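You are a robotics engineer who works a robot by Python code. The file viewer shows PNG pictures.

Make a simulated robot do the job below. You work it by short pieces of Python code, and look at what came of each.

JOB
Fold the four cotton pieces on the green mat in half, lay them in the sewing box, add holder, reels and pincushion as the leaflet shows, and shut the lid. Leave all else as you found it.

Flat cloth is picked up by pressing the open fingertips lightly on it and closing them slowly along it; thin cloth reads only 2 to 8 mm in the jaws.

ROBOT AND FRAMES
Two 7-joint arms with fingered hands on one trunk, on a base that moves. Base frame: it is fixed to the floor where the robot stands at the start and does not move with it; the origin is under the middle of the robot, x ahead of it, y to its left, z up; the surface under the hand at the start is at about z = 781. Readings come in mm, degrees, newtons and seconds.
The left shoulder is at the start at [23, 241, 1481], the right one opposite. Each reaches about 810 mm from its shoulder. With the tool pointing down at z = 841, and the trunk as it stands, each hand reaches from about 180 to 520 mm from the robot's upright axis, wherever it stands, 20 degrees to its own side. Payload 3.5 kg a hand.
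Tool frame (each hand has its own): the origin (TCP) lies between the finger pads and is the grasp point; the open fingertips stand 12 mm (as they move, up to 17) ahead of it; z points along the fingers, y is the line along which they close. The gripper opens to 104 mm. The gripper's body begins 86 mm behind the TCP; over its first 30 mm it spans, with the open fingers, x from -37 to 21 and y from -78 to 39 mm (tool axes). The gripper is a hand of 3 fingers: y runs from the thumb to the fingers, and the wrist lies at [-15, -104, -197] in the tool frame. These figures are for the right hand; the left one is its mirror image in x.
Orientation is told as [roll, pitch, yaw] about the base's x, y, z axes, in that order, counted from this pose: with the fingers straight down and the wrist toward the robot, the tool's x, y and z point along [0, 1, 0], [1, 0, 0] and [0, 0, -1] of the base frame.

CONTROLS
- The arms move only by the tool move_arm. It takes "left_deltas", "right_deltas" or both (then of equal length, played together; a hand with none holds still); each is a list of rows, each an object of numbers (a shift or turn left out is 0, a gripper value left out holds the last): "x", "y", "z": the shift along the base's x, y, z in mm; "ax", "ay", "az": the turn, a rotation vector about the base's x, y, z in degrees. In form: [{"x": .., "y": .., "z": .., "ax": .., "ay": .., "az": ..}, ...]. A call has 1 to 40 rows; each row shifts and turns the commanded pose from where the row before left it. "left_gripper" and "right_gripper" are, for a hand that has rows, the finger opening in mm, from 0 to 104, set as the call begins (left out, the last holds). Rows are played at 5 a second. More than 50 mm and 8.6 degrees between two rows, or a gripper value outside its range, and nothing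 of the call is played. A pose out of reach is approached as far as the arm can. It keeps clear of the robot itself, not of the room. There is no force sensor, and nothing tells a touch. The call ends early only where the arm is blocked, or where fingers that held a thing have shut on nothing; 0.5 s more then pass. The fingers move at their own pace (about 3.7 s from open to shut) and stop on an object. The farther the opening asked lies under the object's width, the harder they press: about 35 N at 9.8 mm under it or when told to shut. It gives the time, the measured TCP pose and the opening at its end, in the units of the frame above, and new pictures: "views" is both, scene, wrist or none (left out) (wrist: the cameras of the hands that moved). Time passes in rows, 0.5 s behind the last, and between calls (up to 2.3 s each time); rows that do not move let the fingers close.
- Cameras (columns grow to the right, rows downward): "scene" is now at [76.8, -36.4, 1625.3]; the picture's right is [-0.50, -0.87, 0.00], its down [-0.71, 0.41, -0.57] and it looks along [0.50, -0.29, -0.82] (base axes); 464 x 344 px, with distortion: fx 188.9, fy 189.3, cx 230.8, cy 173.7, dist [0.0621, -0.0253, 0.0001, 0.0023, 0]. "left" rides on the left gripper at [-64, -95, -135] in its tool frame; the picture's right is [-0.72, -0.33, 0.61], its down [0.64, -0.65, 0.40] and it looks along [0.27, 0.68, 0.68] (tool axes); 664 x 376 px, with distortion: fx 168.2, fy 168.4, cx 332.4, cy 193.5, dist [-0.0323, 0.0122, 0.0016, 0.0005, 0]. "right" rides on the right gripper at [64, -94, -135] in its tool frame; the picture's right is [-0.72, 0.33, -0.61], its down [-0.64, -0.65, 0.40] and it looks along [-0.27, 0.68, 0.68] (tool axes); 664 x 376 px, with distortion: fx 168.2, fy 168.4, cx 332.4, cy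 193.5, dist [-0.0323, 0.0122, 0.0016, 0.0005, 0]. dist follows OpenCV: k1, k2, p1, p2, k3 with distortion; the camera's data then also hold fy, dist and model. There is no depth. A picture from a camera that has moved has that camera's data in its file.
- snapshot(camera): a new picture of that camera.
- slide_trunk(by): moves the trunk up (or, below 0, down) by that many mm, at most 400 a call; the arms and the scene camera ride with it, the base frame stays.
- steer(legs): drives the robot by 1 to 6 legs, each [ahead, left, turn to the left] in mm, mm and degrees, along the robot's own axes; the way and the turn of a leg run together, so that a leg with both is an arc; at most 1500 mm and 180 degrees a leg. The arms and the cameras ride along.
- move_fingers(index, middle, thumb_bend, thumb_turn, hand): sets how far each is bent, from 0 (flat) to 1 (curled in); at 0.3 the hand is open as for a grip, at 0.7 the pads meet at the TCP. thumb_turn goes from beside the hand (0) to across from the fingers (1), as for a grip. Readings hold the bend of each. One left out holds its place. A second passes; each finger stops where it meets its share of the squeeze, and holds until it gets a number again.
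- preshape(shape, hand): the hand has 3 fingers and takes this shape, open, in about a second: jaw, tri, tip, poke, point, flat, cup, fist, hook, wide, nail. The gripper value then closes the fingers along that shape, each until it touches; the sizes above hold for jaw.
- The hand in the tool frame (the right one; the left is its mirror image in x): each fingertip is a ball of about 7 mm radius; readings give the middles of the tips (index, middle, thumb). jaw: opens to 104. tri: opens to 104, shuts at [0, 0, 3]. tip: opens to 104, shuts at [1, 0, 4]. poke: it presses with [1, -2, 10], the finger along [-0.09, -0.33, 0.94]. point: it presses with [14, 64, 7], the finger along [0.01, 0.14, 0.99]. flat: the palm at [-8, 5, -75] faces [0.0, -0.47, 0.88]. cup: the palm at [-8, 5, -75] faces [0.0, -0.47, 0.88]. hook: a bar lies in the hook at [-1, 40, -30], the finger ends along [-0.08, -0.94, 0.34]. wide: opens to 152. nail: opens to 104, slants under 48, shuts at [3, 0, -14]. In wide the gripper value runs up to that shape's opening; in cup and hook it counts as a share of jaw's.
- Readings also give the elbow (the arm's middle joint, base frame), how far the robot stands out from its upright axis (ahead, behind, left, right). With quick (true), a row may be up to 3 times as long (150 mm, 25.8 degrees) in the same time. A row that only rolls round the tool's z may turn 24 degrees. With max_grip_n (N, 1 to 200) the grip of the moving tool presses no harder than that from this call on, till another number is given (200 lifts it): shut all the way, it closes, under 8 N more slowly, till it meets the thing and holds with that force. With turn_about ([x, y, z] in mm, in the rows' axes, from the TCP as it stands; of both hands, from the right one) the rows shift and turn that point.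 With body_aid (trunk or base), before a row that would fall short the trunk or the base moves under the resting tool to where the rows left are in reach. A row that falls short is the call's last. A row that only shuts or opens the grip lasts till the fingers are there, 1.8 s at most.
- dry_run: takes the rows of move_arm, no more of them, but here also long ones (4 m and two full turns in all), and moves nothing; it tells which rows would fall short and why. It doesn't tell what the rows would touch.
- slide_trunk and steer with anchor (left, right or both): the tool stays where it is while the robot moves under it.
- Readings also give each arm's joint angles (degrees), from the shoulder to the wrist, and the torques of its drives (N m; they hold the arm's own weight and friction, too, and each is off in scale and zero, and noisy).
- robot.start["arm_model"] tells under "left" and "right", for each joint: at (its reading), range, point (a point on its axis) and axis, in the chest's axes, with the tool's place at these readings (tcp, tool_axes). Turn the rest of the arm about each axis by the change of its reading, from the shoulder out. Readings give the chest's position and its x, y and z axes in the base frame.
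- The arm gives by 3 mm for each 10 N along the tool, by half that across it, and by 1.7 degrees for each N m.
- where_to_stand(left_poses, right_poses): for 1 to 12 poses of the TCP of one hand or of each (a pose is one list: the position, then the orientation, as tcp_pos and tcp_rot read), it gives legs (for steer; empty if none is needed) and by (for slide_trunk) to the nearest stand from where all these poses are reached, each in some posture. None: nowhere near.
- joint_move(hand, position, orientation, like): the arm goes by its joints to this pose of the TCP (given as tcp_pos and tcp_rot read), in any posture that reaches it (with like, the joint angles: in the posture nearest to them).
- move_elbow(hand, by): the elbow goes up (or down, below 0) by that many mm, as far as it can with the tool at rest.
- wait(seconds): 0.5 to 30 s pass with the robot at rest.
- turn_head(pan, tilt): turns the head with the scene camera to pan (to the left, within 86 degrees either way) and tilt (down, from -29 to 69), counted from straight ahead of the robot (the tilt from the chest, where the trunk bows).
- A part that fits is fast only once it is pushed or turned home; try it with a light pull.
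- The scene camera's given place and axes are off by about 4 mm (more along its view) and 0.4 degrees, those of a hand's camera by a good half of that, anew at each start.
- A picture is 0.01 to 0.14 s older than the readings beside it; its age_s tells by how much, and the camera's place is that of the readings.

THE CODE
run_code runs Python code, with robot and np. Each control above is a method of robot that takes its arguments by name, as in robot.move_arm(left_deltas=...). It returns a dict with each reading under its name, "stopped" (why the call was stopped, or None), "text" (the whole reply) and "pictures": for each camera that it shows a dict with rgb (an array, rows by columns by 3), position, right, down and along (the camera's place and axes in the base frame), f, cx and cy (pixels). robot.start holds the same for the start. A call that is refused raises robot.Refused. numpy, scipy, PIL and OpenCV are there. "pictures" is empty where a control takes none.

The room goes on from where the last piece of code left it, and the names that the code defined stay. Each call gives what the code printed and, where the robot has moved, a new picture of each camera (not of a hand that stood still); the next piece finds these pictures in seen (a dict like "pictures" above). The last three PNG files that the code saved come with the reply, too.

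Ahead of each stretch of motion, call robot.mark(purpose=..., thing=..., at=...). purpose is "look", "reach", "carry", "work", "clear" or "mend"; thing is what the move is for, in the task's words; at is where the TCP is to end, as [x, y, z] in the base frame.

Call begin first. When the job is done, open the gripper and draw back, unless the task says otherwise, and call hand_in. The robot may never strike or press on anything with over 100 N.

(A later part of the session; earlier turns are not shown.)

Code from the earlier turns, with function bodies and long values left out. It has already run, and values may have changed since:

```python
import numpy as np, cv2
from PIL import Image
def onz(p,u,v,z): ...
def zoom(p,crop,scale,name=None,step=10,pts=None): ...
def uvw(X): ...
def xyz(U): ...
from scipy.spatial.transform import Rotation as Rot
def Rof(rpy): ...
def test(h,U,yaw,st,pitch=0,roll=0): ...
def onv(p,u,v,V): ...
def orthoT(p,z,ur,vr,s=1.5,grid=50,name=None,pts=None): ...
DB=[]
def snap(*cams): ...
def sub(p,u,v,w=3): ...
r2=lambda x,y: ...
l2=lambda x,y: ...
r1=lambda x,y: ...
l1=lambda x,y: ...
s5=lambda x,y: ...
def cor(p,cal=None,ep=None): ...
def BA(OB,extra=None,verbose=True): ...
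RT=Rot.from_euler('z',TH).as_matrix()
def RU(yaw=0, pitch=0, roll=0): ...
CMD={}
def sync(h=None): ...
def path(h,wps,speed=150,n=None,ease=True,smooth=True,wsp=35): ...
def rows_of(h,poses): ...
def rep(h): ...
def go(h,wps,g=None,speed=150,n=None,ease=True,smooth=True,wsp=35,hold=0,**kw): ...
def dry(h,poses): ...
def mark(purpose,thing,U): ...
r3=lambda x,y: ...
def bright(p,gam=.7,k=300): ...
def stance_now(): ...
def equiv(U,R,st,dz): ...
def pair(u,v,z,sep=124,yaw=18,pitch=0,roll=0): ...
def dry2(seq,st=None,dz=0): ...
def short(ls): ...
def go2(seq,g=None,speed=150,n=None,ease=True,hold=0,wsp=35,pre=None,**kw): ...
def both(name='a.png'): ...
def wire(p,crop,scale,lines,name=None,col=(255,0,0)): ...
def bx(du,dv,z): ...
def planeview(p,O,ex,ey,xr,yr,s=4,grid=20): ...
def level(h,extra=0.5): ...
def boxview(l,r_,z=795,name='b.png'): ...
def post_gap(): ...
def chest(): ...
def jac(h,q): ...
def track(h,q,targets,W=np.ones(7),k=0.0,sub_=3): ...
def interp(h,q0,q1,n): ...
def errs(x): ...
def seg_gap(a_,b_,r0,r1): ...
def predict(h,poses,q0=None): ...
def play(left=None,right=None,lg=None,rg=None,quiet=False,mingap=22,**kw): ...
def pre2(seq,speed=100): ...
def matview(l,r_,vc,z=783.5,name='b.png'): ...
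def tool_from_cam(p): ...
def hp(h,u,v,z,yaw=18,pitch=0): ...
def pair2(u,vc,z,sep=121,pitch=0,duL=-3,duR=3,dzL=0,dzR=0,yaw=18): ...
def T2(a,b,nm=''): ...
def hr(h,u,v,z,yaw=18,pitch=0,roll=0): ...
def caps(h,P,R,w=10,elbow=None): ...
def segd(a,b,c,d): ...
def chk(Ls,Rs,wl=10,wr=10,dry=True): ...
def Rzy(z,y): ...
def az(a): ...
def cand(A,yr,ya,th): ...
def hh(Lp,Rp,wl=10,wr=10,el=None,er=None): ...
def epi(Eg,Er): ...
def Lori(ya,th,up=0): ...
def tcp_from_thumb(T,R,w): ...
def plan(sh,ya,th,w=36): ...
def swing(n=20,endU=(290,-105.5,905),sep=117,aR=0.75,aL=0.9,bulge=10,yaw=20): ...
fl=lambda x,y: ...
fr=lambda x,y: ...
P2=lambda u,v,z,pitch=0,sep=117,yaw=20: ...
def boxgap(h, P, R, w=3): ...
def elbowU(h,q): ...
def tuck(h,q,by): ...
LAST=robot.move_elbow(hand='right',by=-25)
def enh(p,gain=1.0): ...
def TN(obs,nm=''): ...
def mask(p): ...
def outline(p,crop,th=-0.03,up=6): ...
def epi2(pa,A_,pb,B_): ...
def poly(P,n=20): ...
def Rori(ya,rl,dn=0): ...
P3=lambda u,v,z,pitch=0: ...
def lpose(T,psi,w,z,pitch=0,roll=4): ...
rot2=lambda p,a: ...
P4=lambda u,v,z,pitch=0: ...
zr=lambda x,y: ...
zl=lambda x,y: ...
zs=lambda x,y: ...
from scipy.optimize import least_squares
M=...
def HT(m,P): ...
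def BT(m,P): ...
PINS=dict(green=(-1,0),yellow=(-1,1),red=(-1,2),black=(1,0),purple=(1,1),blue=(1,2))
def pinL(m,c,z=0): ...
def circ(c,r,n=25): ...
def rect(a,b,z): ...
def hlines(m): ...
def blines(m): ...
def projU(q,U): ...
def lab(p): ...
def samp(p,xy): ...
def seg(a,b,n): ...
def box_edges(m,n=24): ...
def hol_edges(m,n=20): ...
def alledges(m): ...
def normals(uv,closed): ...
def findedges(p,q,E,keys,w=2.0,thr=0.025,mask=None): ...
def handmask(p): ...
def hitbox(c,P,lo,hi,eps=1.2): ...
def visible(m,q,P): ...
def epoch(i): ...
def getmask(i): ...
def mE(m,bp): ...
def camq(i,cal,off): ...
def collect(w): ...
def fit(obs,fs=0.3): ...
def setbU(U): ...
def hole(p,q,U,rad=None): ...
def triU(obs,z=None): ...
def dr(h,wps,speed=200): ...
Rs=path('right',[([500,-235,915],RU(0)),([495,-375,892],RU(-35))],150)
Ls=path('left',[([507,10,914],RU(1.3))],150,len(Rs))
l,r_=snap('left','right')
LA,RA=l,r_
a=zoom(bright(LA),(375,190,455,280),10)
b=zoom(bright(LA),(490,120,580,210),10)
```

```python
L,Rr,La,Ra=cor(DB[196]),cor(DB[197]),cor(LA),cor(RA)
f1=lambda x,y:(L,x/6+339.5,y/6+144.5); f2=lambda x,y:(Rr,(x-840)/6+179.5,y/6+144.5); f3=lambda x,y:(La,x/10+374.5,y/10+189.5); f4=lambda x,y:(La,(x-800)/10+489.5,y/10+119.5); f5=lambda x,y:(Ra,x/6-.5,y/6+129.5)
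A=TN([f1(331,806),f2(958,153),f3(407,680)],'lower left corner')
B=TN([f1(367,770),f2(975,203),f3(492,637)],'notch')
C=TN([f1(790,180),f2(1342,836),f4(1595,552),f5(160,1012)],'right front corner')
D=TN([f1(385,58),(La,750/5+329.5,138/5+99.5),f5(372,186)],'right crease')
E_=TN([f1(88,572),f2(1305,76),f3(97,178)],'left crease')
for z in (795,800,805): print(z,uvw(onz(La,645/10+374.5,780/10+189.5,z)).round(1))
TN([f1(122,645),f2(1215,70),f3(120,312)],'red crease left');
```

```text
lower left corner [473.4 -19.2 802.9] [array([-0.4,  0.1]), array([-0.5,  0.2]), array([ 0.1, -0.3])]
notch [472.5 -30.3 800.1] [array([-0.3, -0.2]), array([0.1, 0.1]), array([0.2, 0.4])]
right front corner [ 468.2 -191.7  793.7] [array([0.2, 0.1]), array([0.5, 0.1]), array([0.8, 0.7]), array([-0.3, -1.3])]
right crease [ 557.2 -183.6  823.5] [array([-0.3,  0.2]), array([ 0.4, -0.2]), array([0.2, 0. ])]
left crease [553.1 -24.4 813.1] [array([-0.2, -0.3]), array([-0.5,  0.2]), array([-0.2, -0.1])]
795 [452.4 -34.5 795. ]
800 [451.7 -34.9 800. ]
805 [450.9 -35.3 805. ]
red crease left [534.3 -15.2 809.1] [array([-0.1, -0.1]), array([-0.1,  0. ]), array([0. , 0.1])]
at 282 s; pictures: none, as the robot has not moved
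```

```python
def fitpose(pics,m,keys,free,ws=(2.5,1.5,1.2),prior=None,masks=True,ret=False):
    m=dict(m); m.setdefault('hx',0.); m.setdefault('hy',0.); m0=dict(m)
    qs=[cor(p) for p in pics]; mk=[handmask(p) if masks else None for p in pics]
    pairs={'fo':'fi','fi':'fo','lo':'li','li':'lo','ro':'ri','ri':'ro','hfb':'hft','hft':'hfb','gb':'gf','gf':'gb','s0':'s1','s1':'s0','gvr':'gvr2','gvr2':'gvr','hrt':'hrb','hrb':'hrt','hlt':'hlb','hlb':'hlt'}
    for w in ws:
        E=alledges(m); ob=[]
        for p,q,k_ in zip(pics,qs,mk):
            f=findedges(p,q,E,keys,w=w,mask=k_); vis={k:visible(m,q,E[k]) for k in keys}; pr={k:projU(q,E[k]) for k in E}
            f=[z for z in f if vis[z[0]][z[1]] and (z[0] not in pairs or z[0] in('lo','ro') or abs((pr[pairs[z[0]]][z[1]]-pr[z[0]][z[1]])@z[3])>2.6)]
            if f: ob.append((q,f))
        def res(x,raw=False):
            mm=dict(m); mm.update(zip(free,x)); E=alledges(mm); r=[]
            for q,f in ob:
                d=((projU(q,np.array([E[z[0]][z[1]] for z in f]))-np.array([z[2] for z in f]))*np.array([z[3] for z in f])).sum(1)
                r.append(d if raw else np.sign(d)*np.sqrt(np.log1p((d/(.25*w))**2))*.5)
            if raw: return r
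            if prior: r.append([(mm[k]-m0[k])/s_ for k,s_ in prior.items()])
            return np.concatenate(r)
        s=least_squares(res,[m[k] for k in free]); m.update(zip(free,s.x))
    print({k:round(float(m[k]),2) for k in free},[(len(d),round(float(np.median(abs(d))),2)) for d in res(s.x,True)])
    return m
HK=list(PINS)+['hfb','hft','hbt','hlt','hrt','gb','gf','gf0','gvl','gvr','gvr2']; BK=['fo','fi','fb','lo','li','ro','ri','vl','vr','s0','s1','sl','sr']
fitpose([LA],M,HK,['hu','hv','ha']); fitpose([LA],M,BK,['bu','bv','ba']); fitpose([RA],M,BK,['bu','bv','ba']); print({k:round(M[k],2) for k in('hu','hv','ha','bu','bv','ba')})
go('left',[([503,85,903],RU(1.3)),([497.3,143,860],None),([497,144.7,835],None)],speed=140)
l=snap('left'); m1=fitpose([l],M,HK,['hu','hv','ha']); fitpose([l],M,HK,['hu','hv','hz','ha'])
wire(l,(200,60,560,376),4,hlines(m1),'a.png');
```

```text
{'hu': 497.13, 'hv': 144.72, 'ha': 1.26} [(209, 0.1)]
{'bu': 510.14, 'bv': -103.0, 'ba': 1.52} [(169, 0.2)]
{'bu': 509.1, 'bv': -103.59, 'ba': 1.57} [(55, 0.27)]
{'hu': np.float64(497.03), 'hv': np.float64(144.75), 'ha': np.float64(1.26), 'bu': np.float64(510.29), 'bv': np.float64(-103.09), 'ba': np.float64(1.47)}
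t=283.5 left: U=[497.  145.3 835.3] err=[-0.   0.6  0.3] rot_err=[ 0.3 -0.2 -0.1] w=33.7 elbowU=[ 253.  399. 1063.] tips=[[-6.9, 24.4, 3.9], [11.4, 23.8, 2.9], [-0.6, -24.7, 2.7]] tq=[8.88, 1.61, 4.64, 3.59, -0.56, 0.31, 0.01] q=[32.8, 32.4, -56.9, 97.5, 6.4, -74.0, 70.7] stop=None
{'hu': 496.93, 'hv': 144.49, 'ha': 1.29} [(167, 0.2)]
{'hu': 497.07, 'hv': 144.48, 'hz': 781.7, 'ha': 1.26} [(166, 0.19)]
at 283 s; pictures: scene, left, a.png
```

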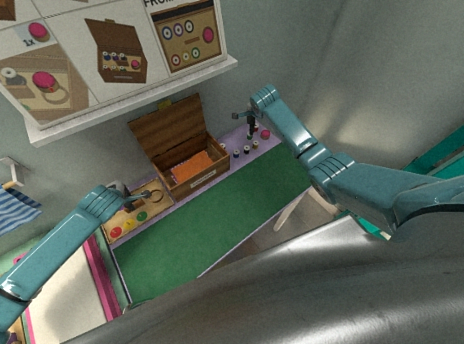

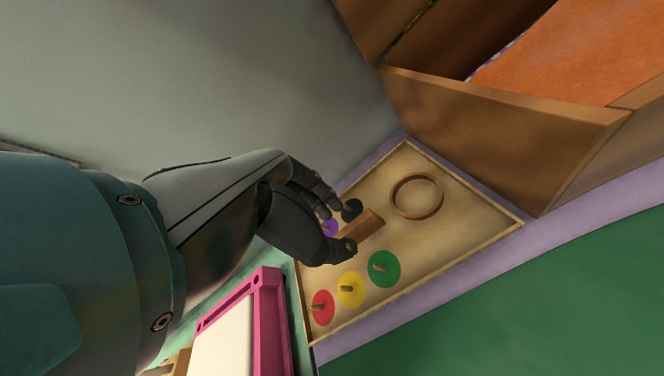

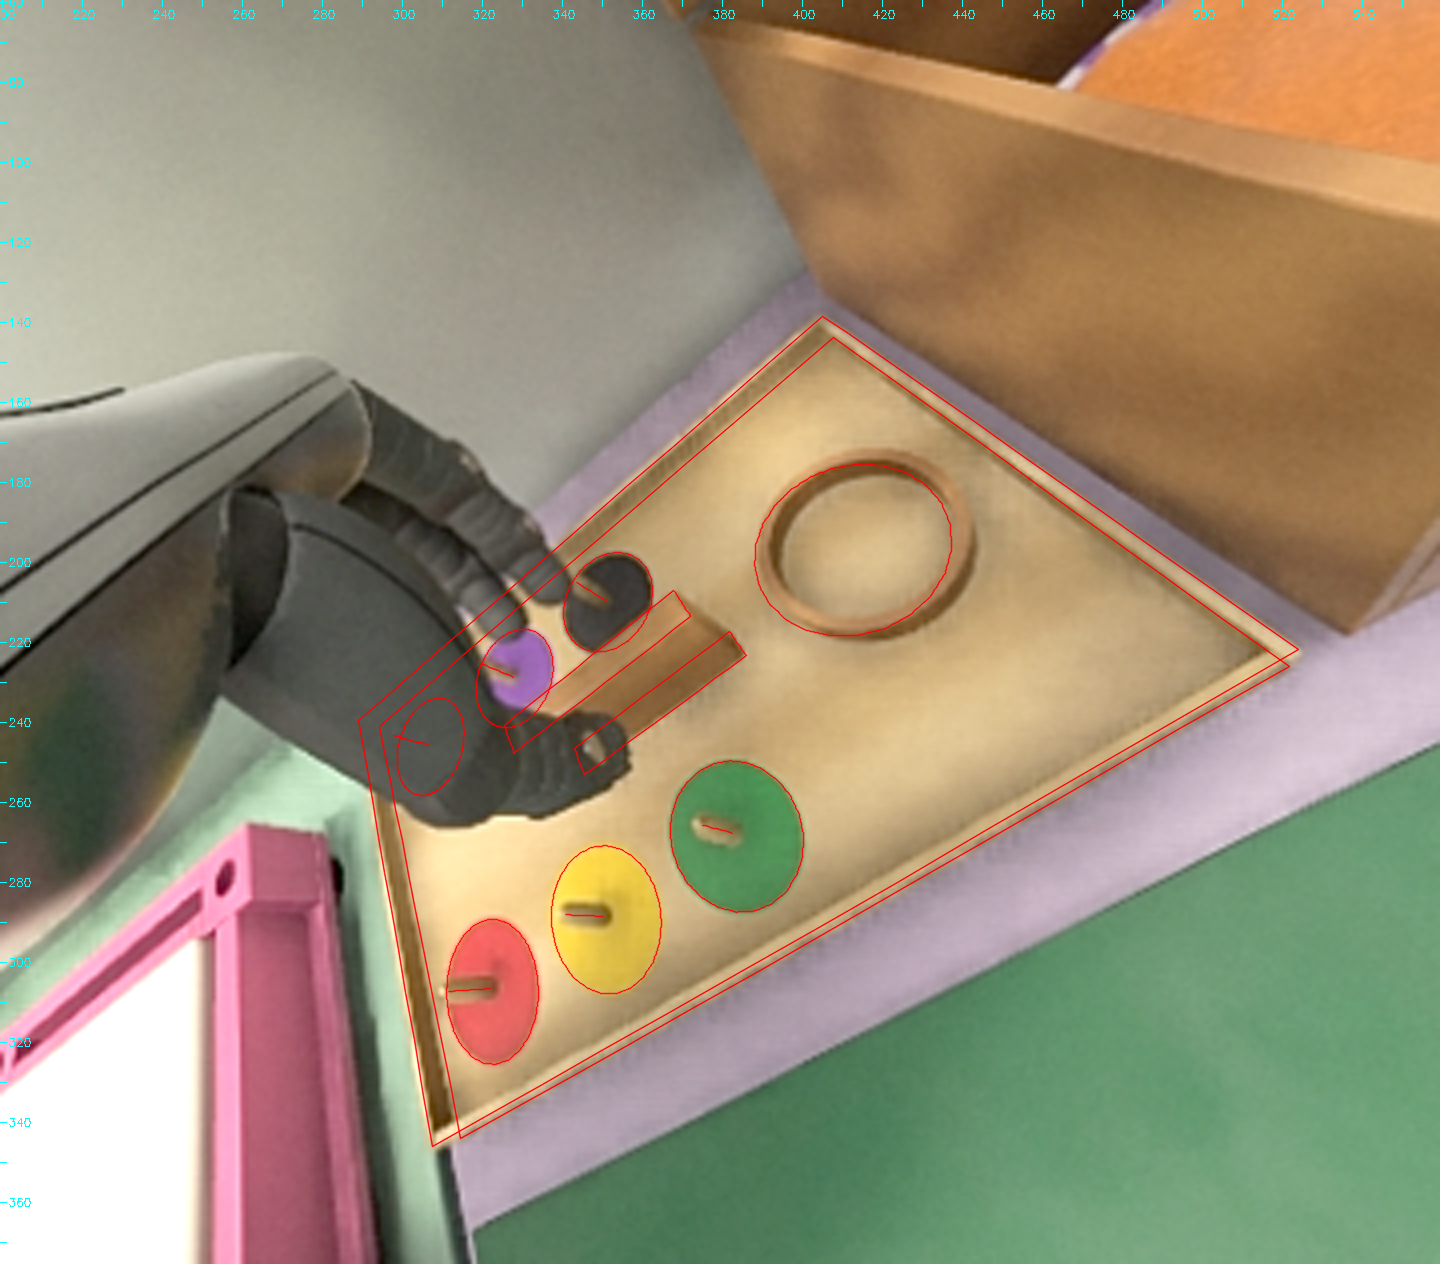

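```python
go('left',[([497.1,143.5,810.5],RU(1.3))],n=3)
P,R=CMD['left']; play(left=[(P,R)],lg=0,max_grip_n=25)
l=snap('left'); m1=fitpose([l],M,HK,['hu','hv','ha']); m2=fitpose([l],m1,HK,['hu','hv','hz','ha','hx','hy'])
wire(l,(200,60,560,376),4,hlines(m2),'a.png');
```

```text
t=284.4 left: U=[497.7 144.  810.7] err=[0.6 0.5 0.2] rot_err=[ 0.3 -0.3 -0.1] w=33.7 elbowU=[ 251.  392. 1058.] tips=[[-6.9, 24.4, 3.9], [11.4, 23.8, 2.9], [-0.6, -24.7, 2.7]] tq=[8.56, 1.52, 4.32, 3.69, -0.55, 0.28, 0.01] q=[32.5, 31.1, -58.7, 92.8, 4.7, -70.1, 72.4] stop=None
t=286.2 left: U=[497.5 144.2 810.5] err=[0.4 0.7 0. ] rot_err=[ 0.4 -0.3 -0.2] w=3.6 elbowU=[ 251.  392. 1058.] tips=[[-6.5, 7.2, 4.2], [10.9, 6.8, 4.4], [0.0, -12.2, 3.4]] tq=[8.96, 1.17, 4.43, 4.03, -0.61, 0.19, 0.08] q=[32.4, 31.1, -58.7, 92.8, 4.6, -70.1, 72.4] stop=None
{'hu': 494.7, 'hv': 144.34, 'ha': 2.86} [(185, 0.21)]
{'hu': 494.7, 'hv': 144.4, 'hz': 781.78, 'ha': 2.86, 'hx': -0.04, 'hy': 0.23} [(188, 0.2)]
at 286 s; pictures: scene, left, a.png
```

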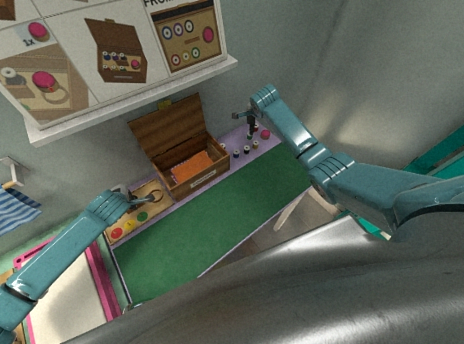

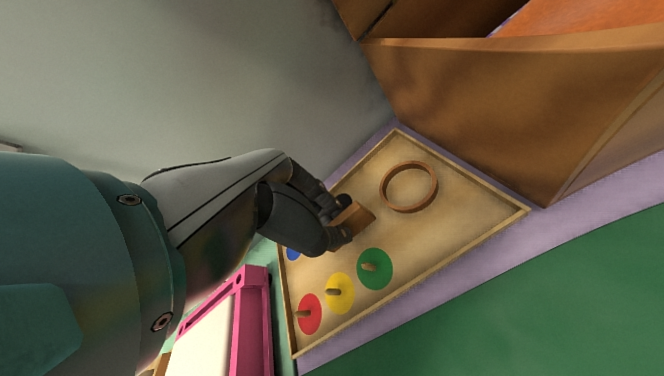

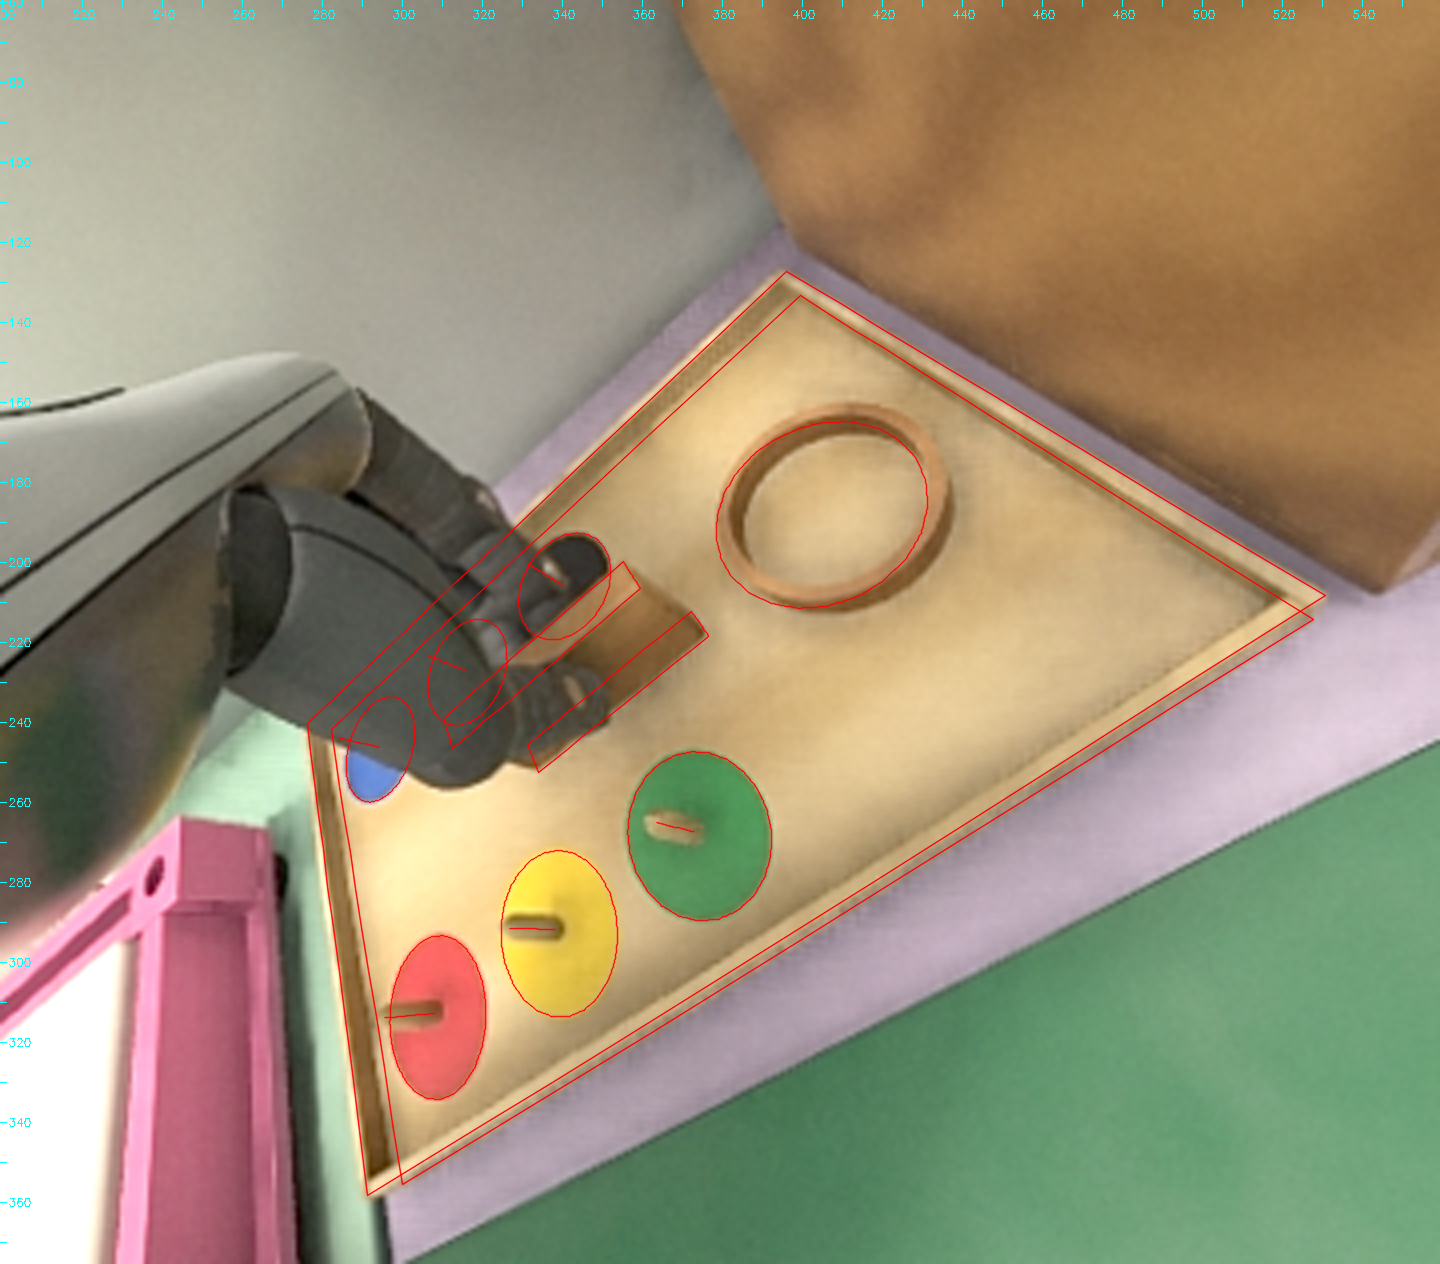

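```python
def pose(h): return np.array(LAST[h+'_tcp_pos'],float),Rof(LAST[h+'_tcp_rot'])
def hol_T(m): return xyz([m['hu'],m['hv'],m['hz']]),RT@Rot.from_euler('xyz',[m['hx'],m['hy'],m['ha']],degrees=True).as_matrix()
def rel(m,h='left'):
    P,R=pose(h); p,Rh=hol_T(m); return R.T@(p-P),R.T@Rh
def hol_from(m,rl,h='left'):
    P,R=pose(h); m=dict(m); U=uvw(P+R@rl[0]); e=Rot.from_matrix(RT.T@R@rl[1]).as_euler('xyz',degrees=True)
    m.update(hu=U[0],hv=U[1],hz=U[2],hx=e[0],hy=e[1],ha=e[2]); return m
RL=rel(m2)
mark('carry','holder',[513,-103,871])
go('left',[([499,147,850],RU(0.5)),([504,147,924],RU(0))],speed=110)
l=snap('left'); m3=hol_from(m2,RL); print({k:round(m3[k],2) for k in ['hu','hv','hz','ha','hx','hy']})
m3=fitpose([l],m3,HK,['hu','hv','hz','ha','hx','hy'],ws=(3.5,2.5,1.5,1.2))
wire(l,(200,60,560,376),4,hlines(m3),'a.png');
```

```text
t=287.9 left: U=[503.9 147.1 924.8] err=[-0.1  0.1  0.8] rot_err=[ 0.3 -0.4  0. ] w=2.9 elbowU=[ 278.  411. 1090.] tips=[[-6.5, 7.2, 4.2], [12.2, 5.3, 3.7], [0.0, -12.2, 3.4]] tq=[9.74, 2.23, 5.41, 3.31, -0.55, 0.25, 0.03] q=[39.6, 36.3, -53.5, 109.4, 15.4, -86.0, 66.8] stop=None
{'hu': np.float64(501.19), 'hv': np.float64(147.37), 'hz': np.float64(896.08), 'ha': np.float64(1.76), 'hx': np.float64(-0.14), 'hy': np.float64(0.14)}
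{'hu': 500.84, 'hv': 146.78, 'hz': 896.13, 'ha': 2.7, 'hx': -1.81, 'hy': 0.91} [(203, 0.19)]
at 288 s; pictures: scene, left, a.png
```

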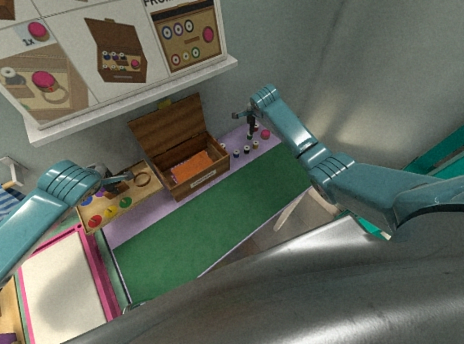

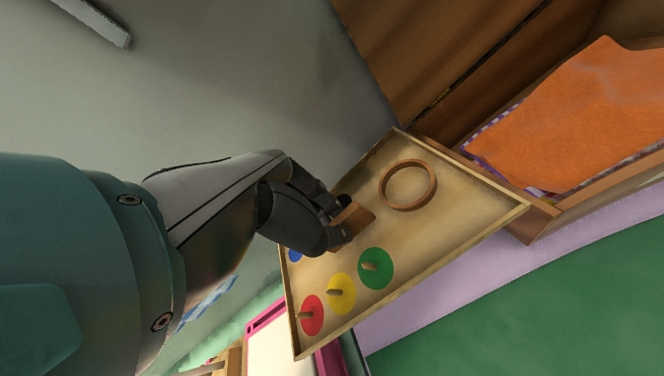

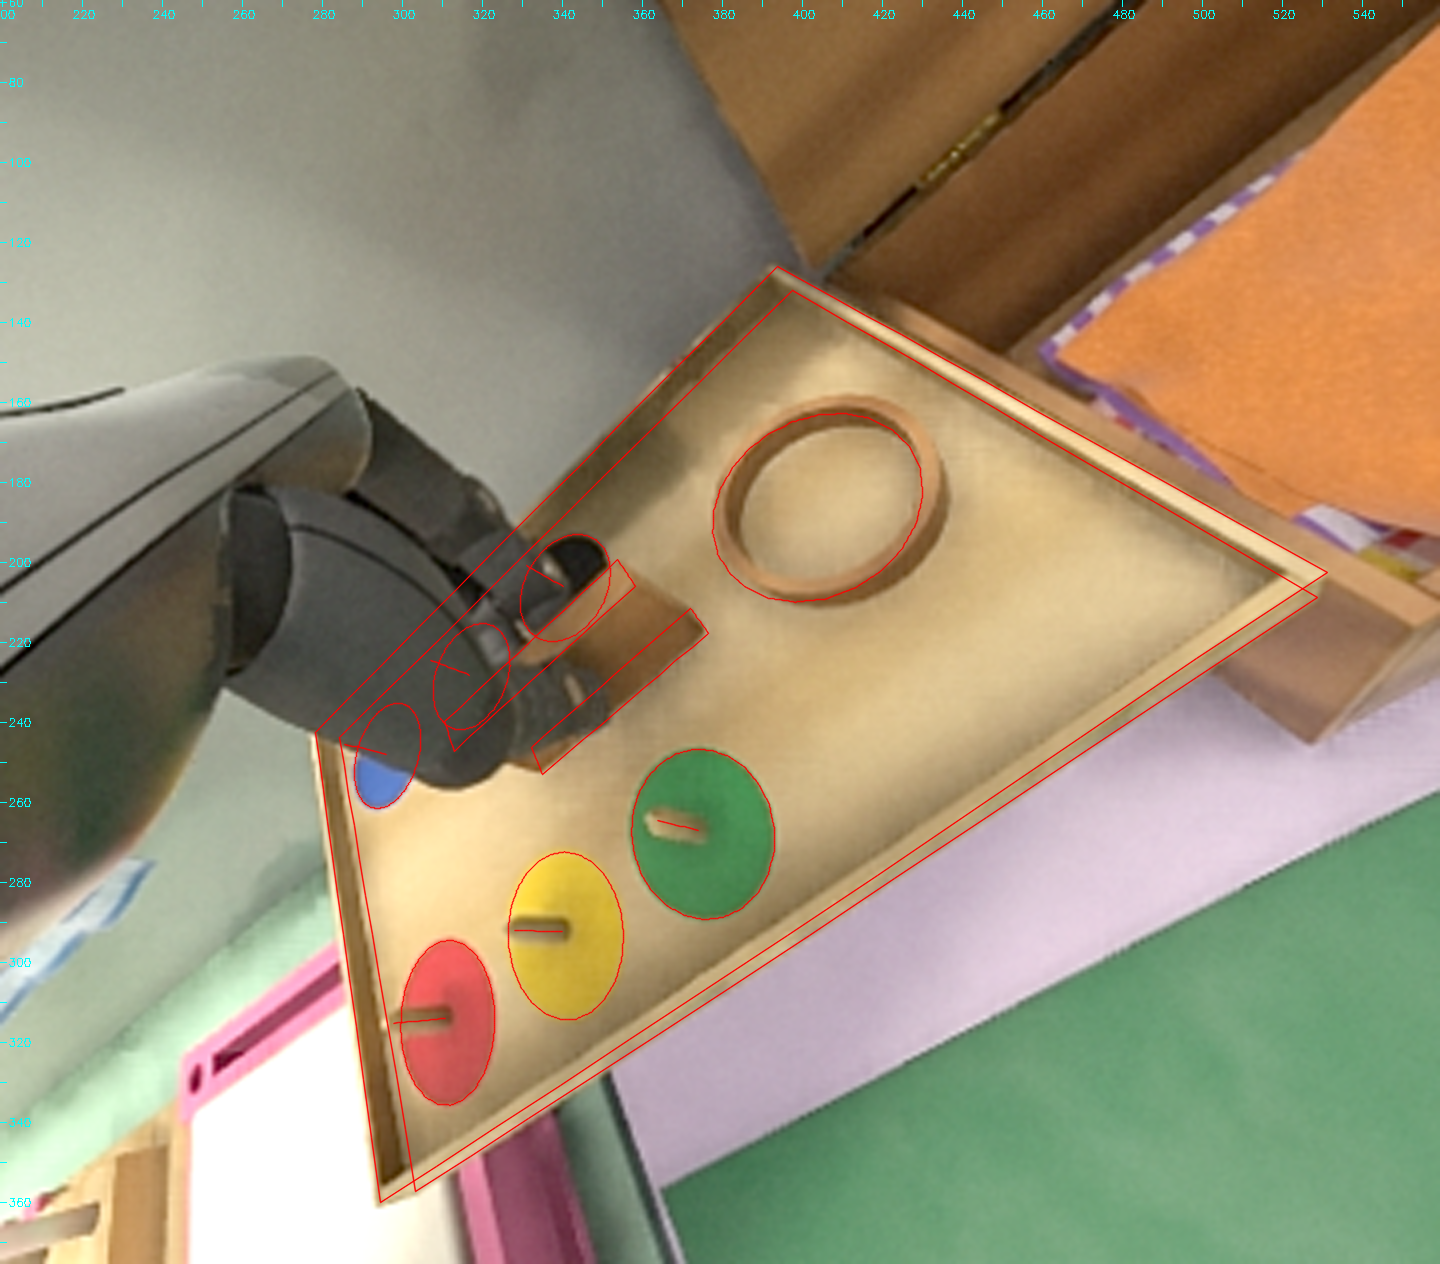

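```python
RL=rel(m3)
def tcp_for(U,ang,rl,hx=0,hy=0,comp=None):
    Rh=RT@Rot.from_euler('xyz',[hx,hy,ang],degrees=True).as_matrix(); R=Rh@rl[1].T; P=xyz(U)-R@rl[0]; return (uvw(P),R)
w=[tcp_for([505,90,896],1.5,RL),tcp_for([508.5,-85,895],1.5,RL),tcp_for([510.1,-103.0,890.5],1.5,RL)]
print([a[0].round(1) for a in w],dr('left',w))
go('left',w,speed=130)
l,r_=snap('left','right'); m4=hol_from(m3,RL); print({k:round(m4[k],2) for k in ['hu','hv','hz','ha','hx','hy']})
m4=fitpose([l],m4,HK,['hu','hv','hz','ha','hx','hy'],ws=(3.5,2.5,1.5,1.2))
wire(l,(200,60,560,376),4,hlines(m4)+blines(m4)[:2],'a.png'); wire(r_,(0,40,200,376),4,hlines(m4)+blines(m4)[:2],'b.png');
```

```text
[array([507.7,  89.4, 924.7]), array([511.2, -85.6, 923.7]), array([ 512.8, -103.6,  919.2])] (['every row is in reach'], '', array([ 296.,  164., 1119.]), array([ 56., -10., -64.,  58.,   5., -82.,  71.]))
t=291.0 left: U=[ 513.6 -103.7  919.3] err=[ 0.8 -0.   0.1] rot_err=[ 0.  -0.4 -0.1] w=3.2 elbowU=[ 310.  170. 1135.] tips=[[-6.5, 7.2, 4.2], [9.3, 7.2, 4.2], [0.2, -12.4, 1.8]] tq=[13.13, -4.38, 4.56, 3.19, -0.64, 0.29, 0.0] q=[61.0, -7.8, -72.8, 58.5, 13.3, -81.1, 76.2] stop=None
{'hu': np.float64(511.08), 'hv': np.float64(-103.0), 'hz': np.float64(890.58), 'ha': np.float64(1.44), 'hx': np.float64(0.03), 'hy': np.float64(-0.38)}
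{'hu': 510.77, 'hv': -103.95, 'hz': 890.94, 'ha': -1.29, 'hx': -1.15, 'hy': 0.14} [(180, 0.23)]
at 291 s; pictures: scene, left, a.png, b.png
```

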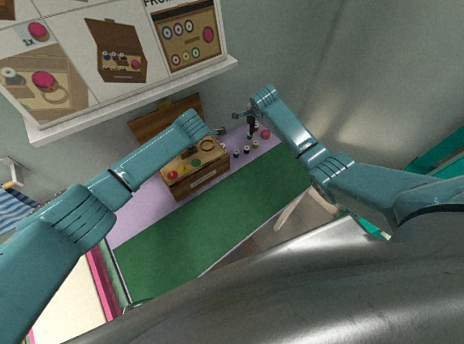

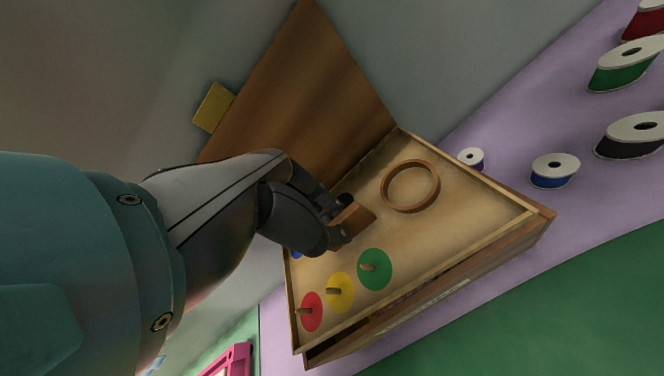

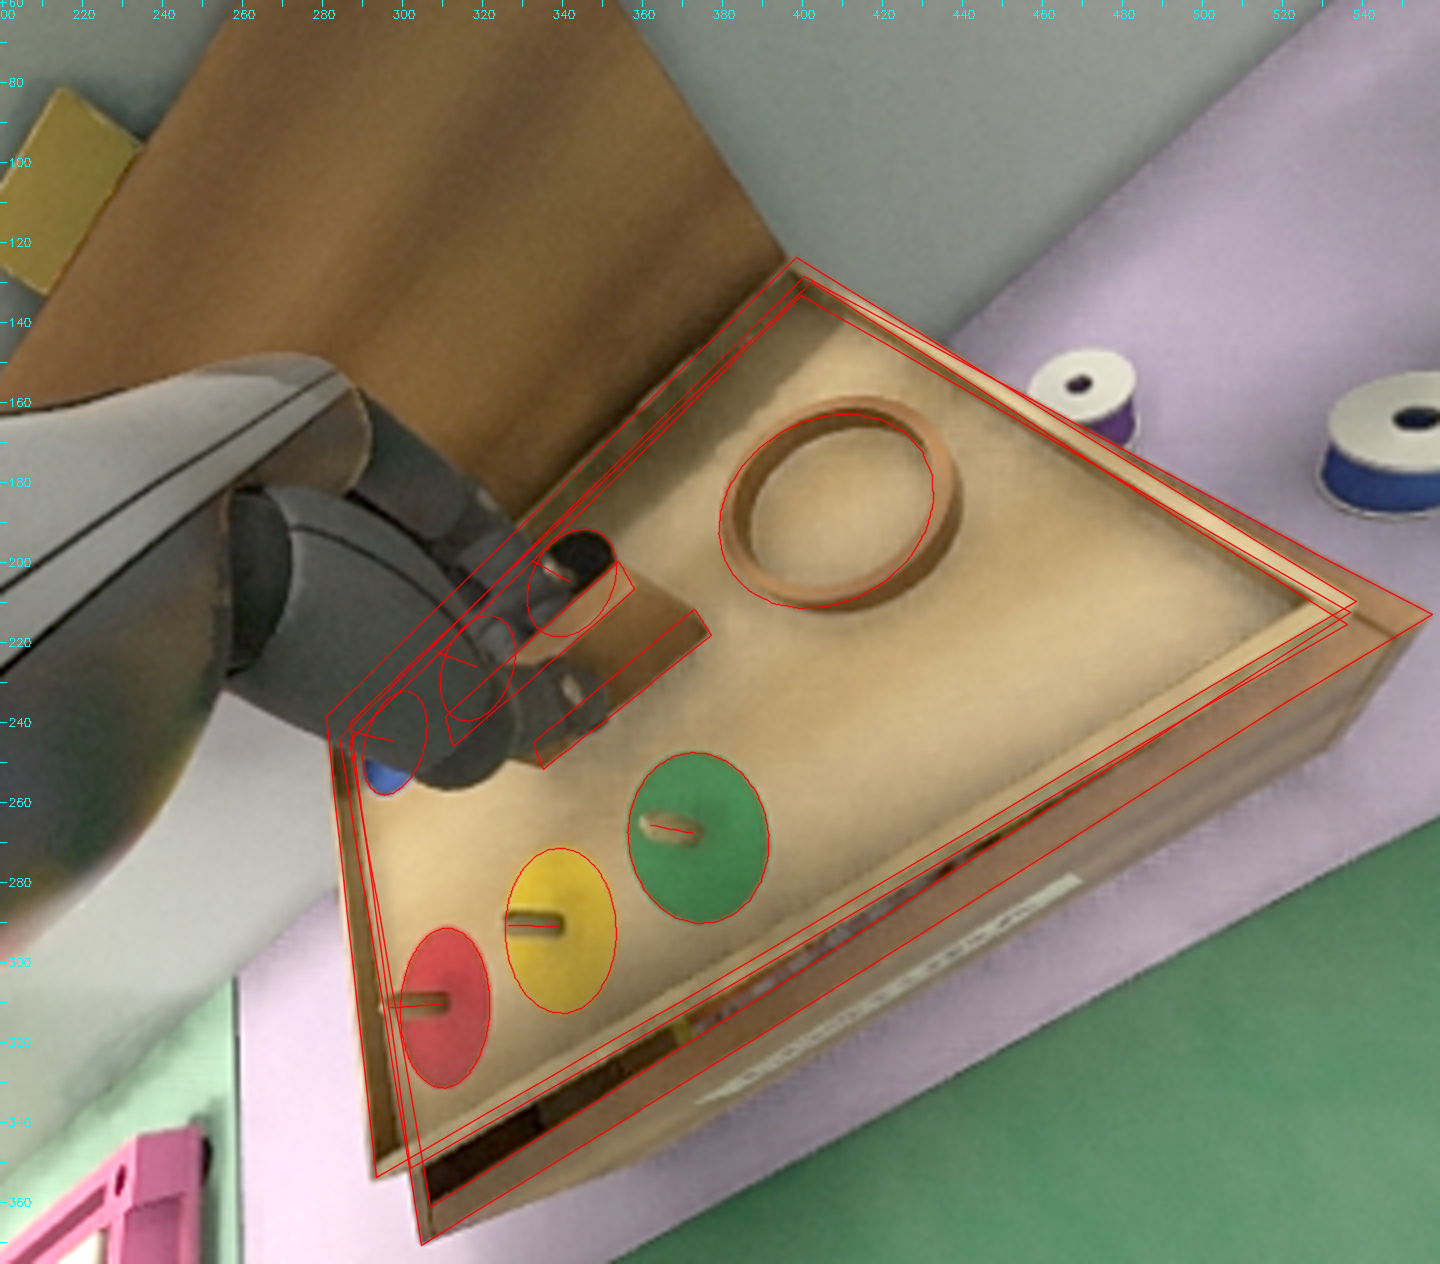

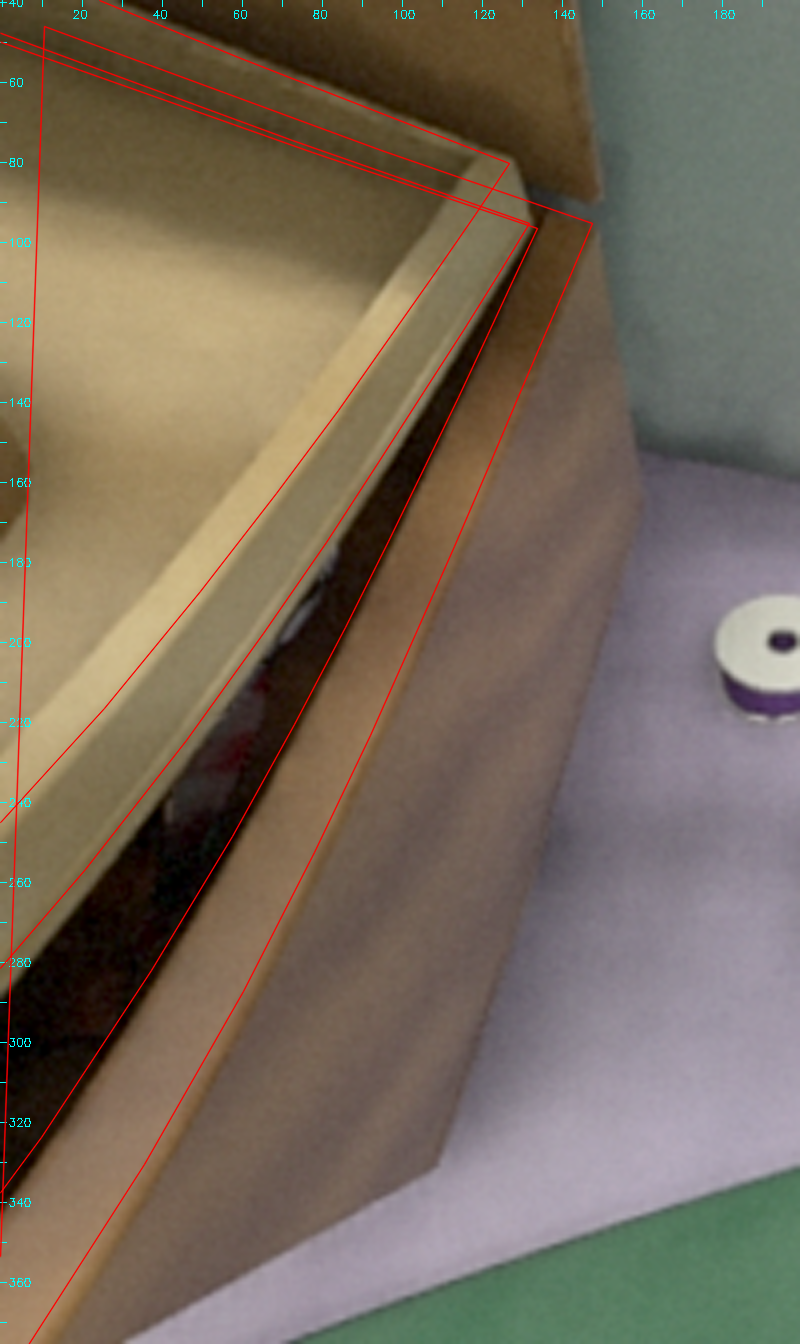

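```python
mb=fitpose([l,r_],m4,BK,['bu','bv','ba']); m4=fitpose([l,r_],m4,HK+['hrb'],['hu','hv','hz','ha','hx','hy'])
def corr(h,m,U,ang,hx=0,hy=0):
    """commanded pose that brings the held holder from its measured pose m to the target"""
    p,Rh=hol_T(m); Rt=RT@Rot.from_euler('xyz',[hx,hy,ang],degrees=True).as_matrix(); dR=Rt@Rh.T
    P,R=CMD[h]; return (uvw(xyz(U)+dR@(P-p)),dR@R)
w=corr('left',m4,[510.1,-103.2,888.0],1.5); print(w[0])
go('left',[w],n=3)
l,r_=snap('left','right'); m5=dict(m4,hu=510.1,hv=-103.2,hz=888.,ha=1.5,hx=0,hy=0)
m5=fitpose([l],m5,HK,['hu','hv','hz','ha','hx','hy'],ws=(3.5,2.5,1.5,1.2)); m5=fitpose([l,r_],m5,HK+['hrb'],['hu','hv','hz','ha','hx','hy'])
wire(l,(200,60,560,376),4,hlines(m5)[12:14]+blines(m5)[:2],'a.png'); wire(r_,(0,40,200,376),4,hlines(m5)[12:14]+blines(m5)[:2],'b.png');
```

```text
{'bu': 510.27, 'bv': -103.53, 'ba': 1.47} [(130, 0.29), (49, 0.45)]
{'hu': 510.74, 'hv': -104.04, 'hz': 890.56, 'ha': -1.3, 'hx': -0.92, 'hy': 0.49} [(184, 0.24), (25, 0.72)]
[ 511.8769973  -103.1615881   916.67085703]
t=292.0 left: U=[ 512.7 -103.5  917.5] err=[ 0.8 -0.3  0.8] rot_err=[ 0.2 -0.1 -0.2] w=3.1 elbowU=[ 313.  160. 1146.] tips=[[-6.5, 7.2, 4.2], [10.2, 6.1, 3.6], [-0.3, -12.7, 3.4]] tq=[12.38, -3.17, 4.18, 3.2, -0.81, 0.03, 0.08] q=[63.8, -9.2, -77.6, 55.6, 17.0, -82.0, 80.5] stop=None
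{'hu': 510.08, 'hv': -103.11, 'hz': 888.87, 'ha': 2.29, 'hx': 0.23, 'hy': -0.11} [(186, 0.23)]
{'hu': 510.05, 'hv': -103.27, 'hz': 888.63, 'ha': 2.29, 'hx': 0.44, 'hy': 0.07} [(191, 0.21), (27, 0.65)]
at 292 s; pictures: scene, a.png, b.png
```

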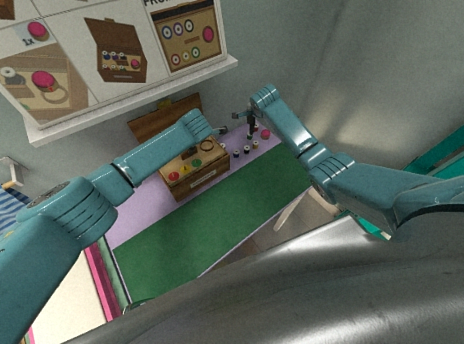

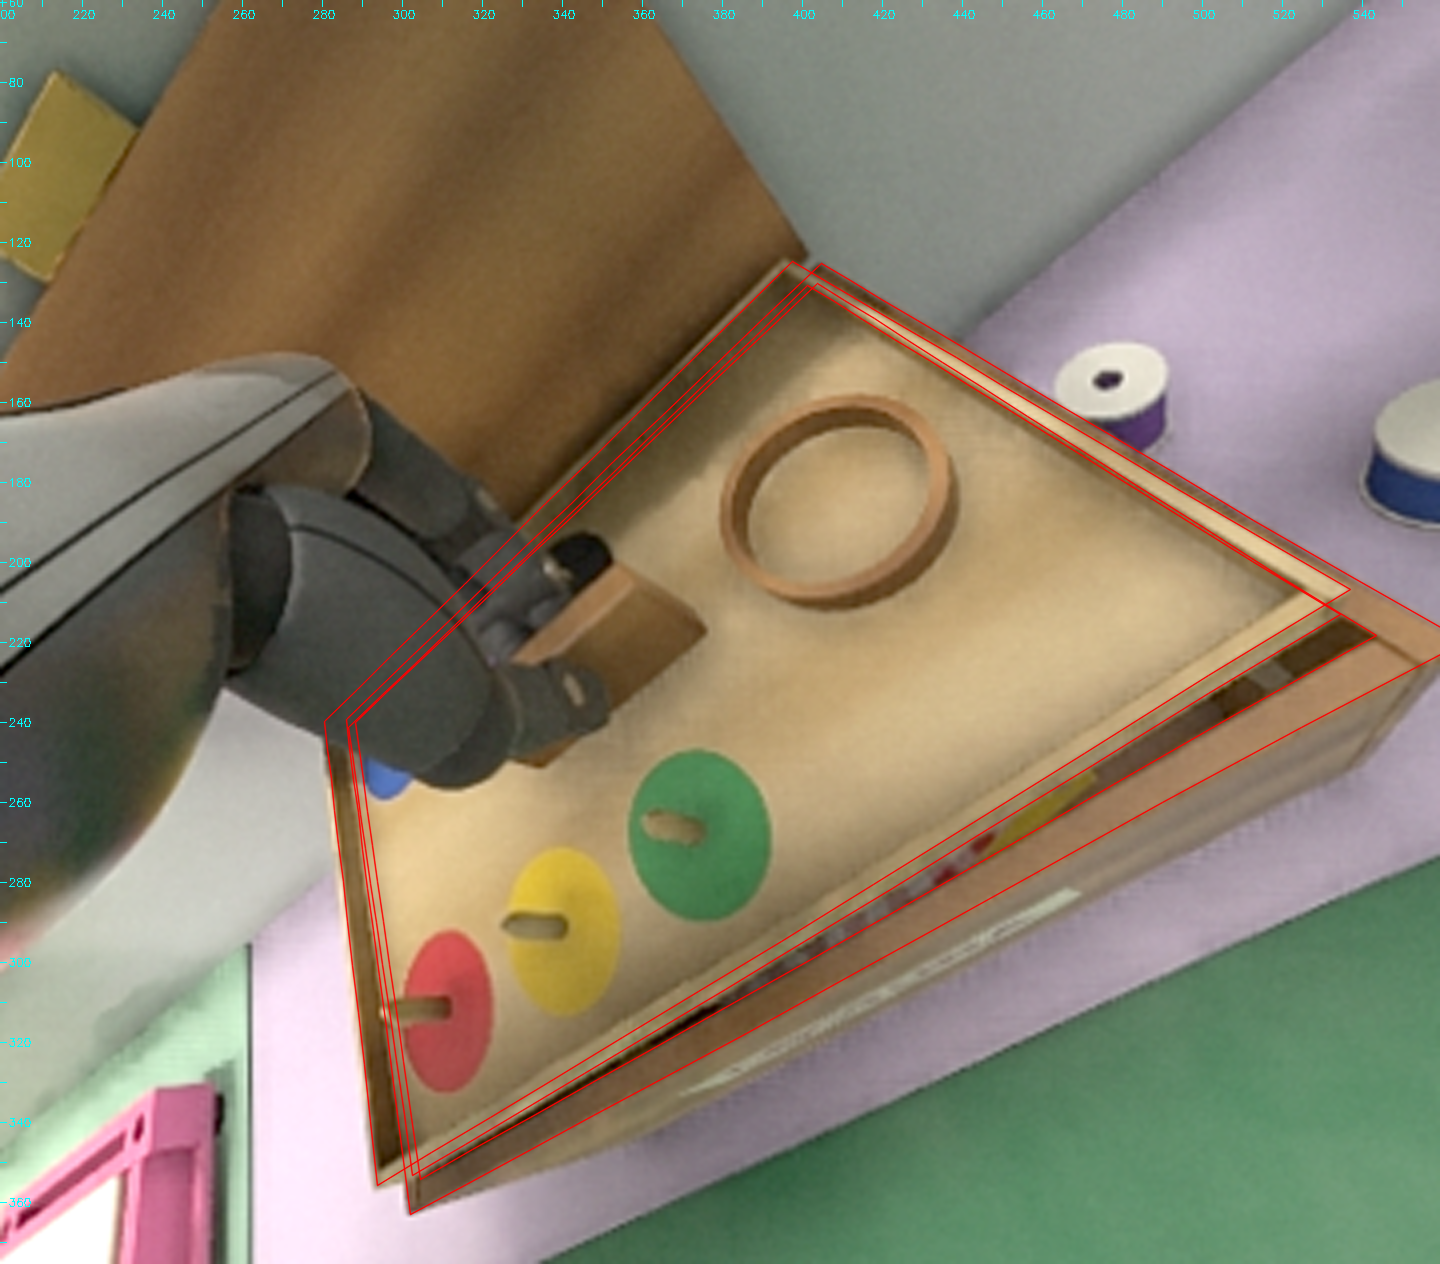

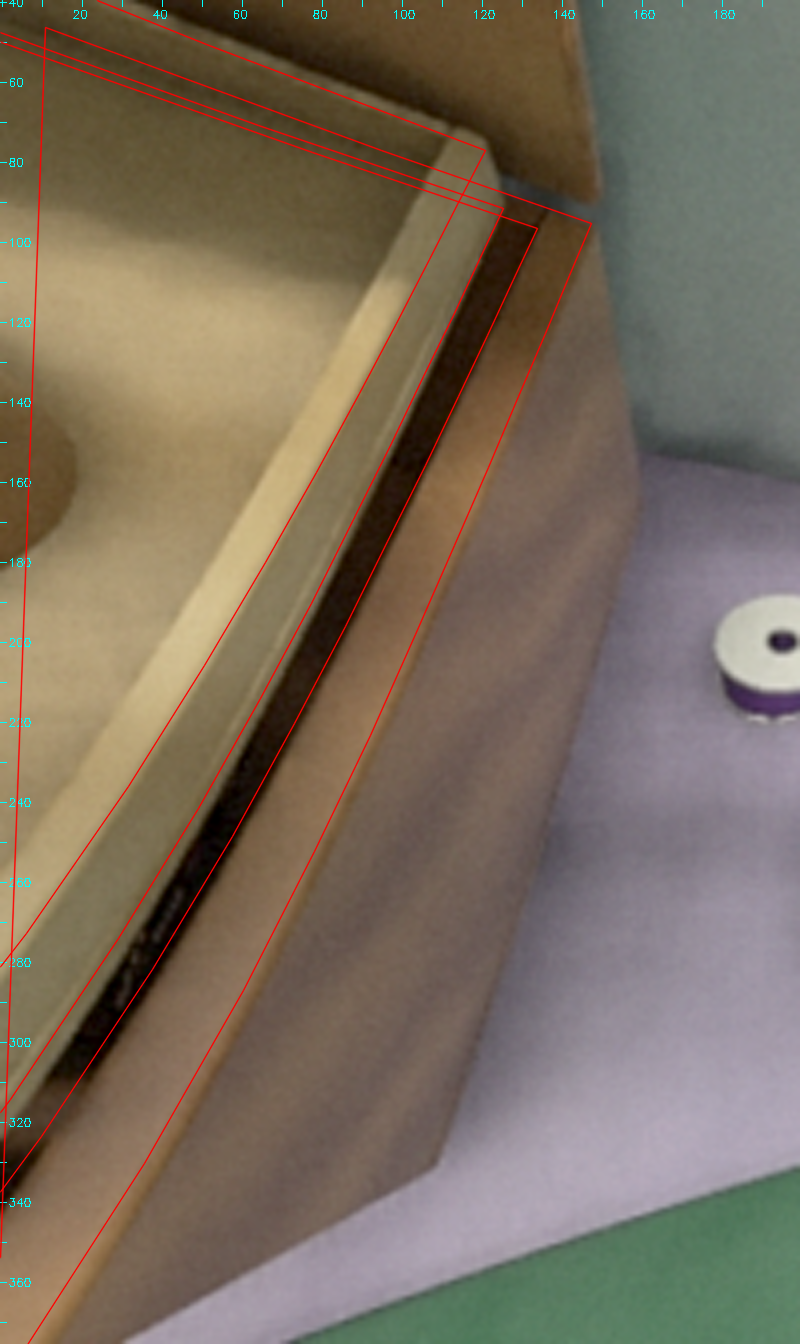

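```python
w=corr('left',m5,[510.0,-103.3,885.5],1.5); w2=(w[0]+[0,0,-8],w[1])
go('left',[w,w2],n=4)
l,r_=snap('left','right'); m6=dict(m5,hu=510.0,hv=-103.3,hz=877.5,ha=1.5,hx=0,hy=0)
m6=fitpose([l],m6,list(PINS)+['gb','gf','gf0','gvr','gvr2','hlt','hrt','hbt'],['hu','hv','hz','ha','hx','hy'],ws=(3.5,2.5,1.5,1.2)); mb=fitpose([l,r_],m6,BK,['bu','bv','ba'])
wire(l,(200,60,560,376),4,hlines(m6)[:6],'a.png'); zoom(bright(r_),(0,40,200,376),4,'b.png');
```

```text
t=293.2 left: U=[ 512.3 -103.4  905.8] err=[ 0.5 -0.4  0.3] rot_err=[ 0.1 -0.2  0.1] w=3.1 elbowU=[ 319.  163. 1155.] tips=[[-6.5, 7.2, 4.2], [10.2, 6.1, 3.6], [-0.3, -12.7, 3.4]] tq=[13.27, -2.7, 4.77, 2.62, -0.73, -0.02, 0.01] q=[66.5, -8.4, -85.5, 54.7, 23.2, -78.2, 85.2] stop=None
{'hu': 510.01, 'hv': -103.35, 'hz': 877.25, 'ha': 2.14, 'hx': -0.4, 'hy': -0.33} [(161, 0.15)]
{'bu': 509.99, 'bv': -103.47, 'ba': 1.49} [(167, 0.31), (54, 0.4)]
at 293 s; pictures: scene, left, a.png, b.png
```

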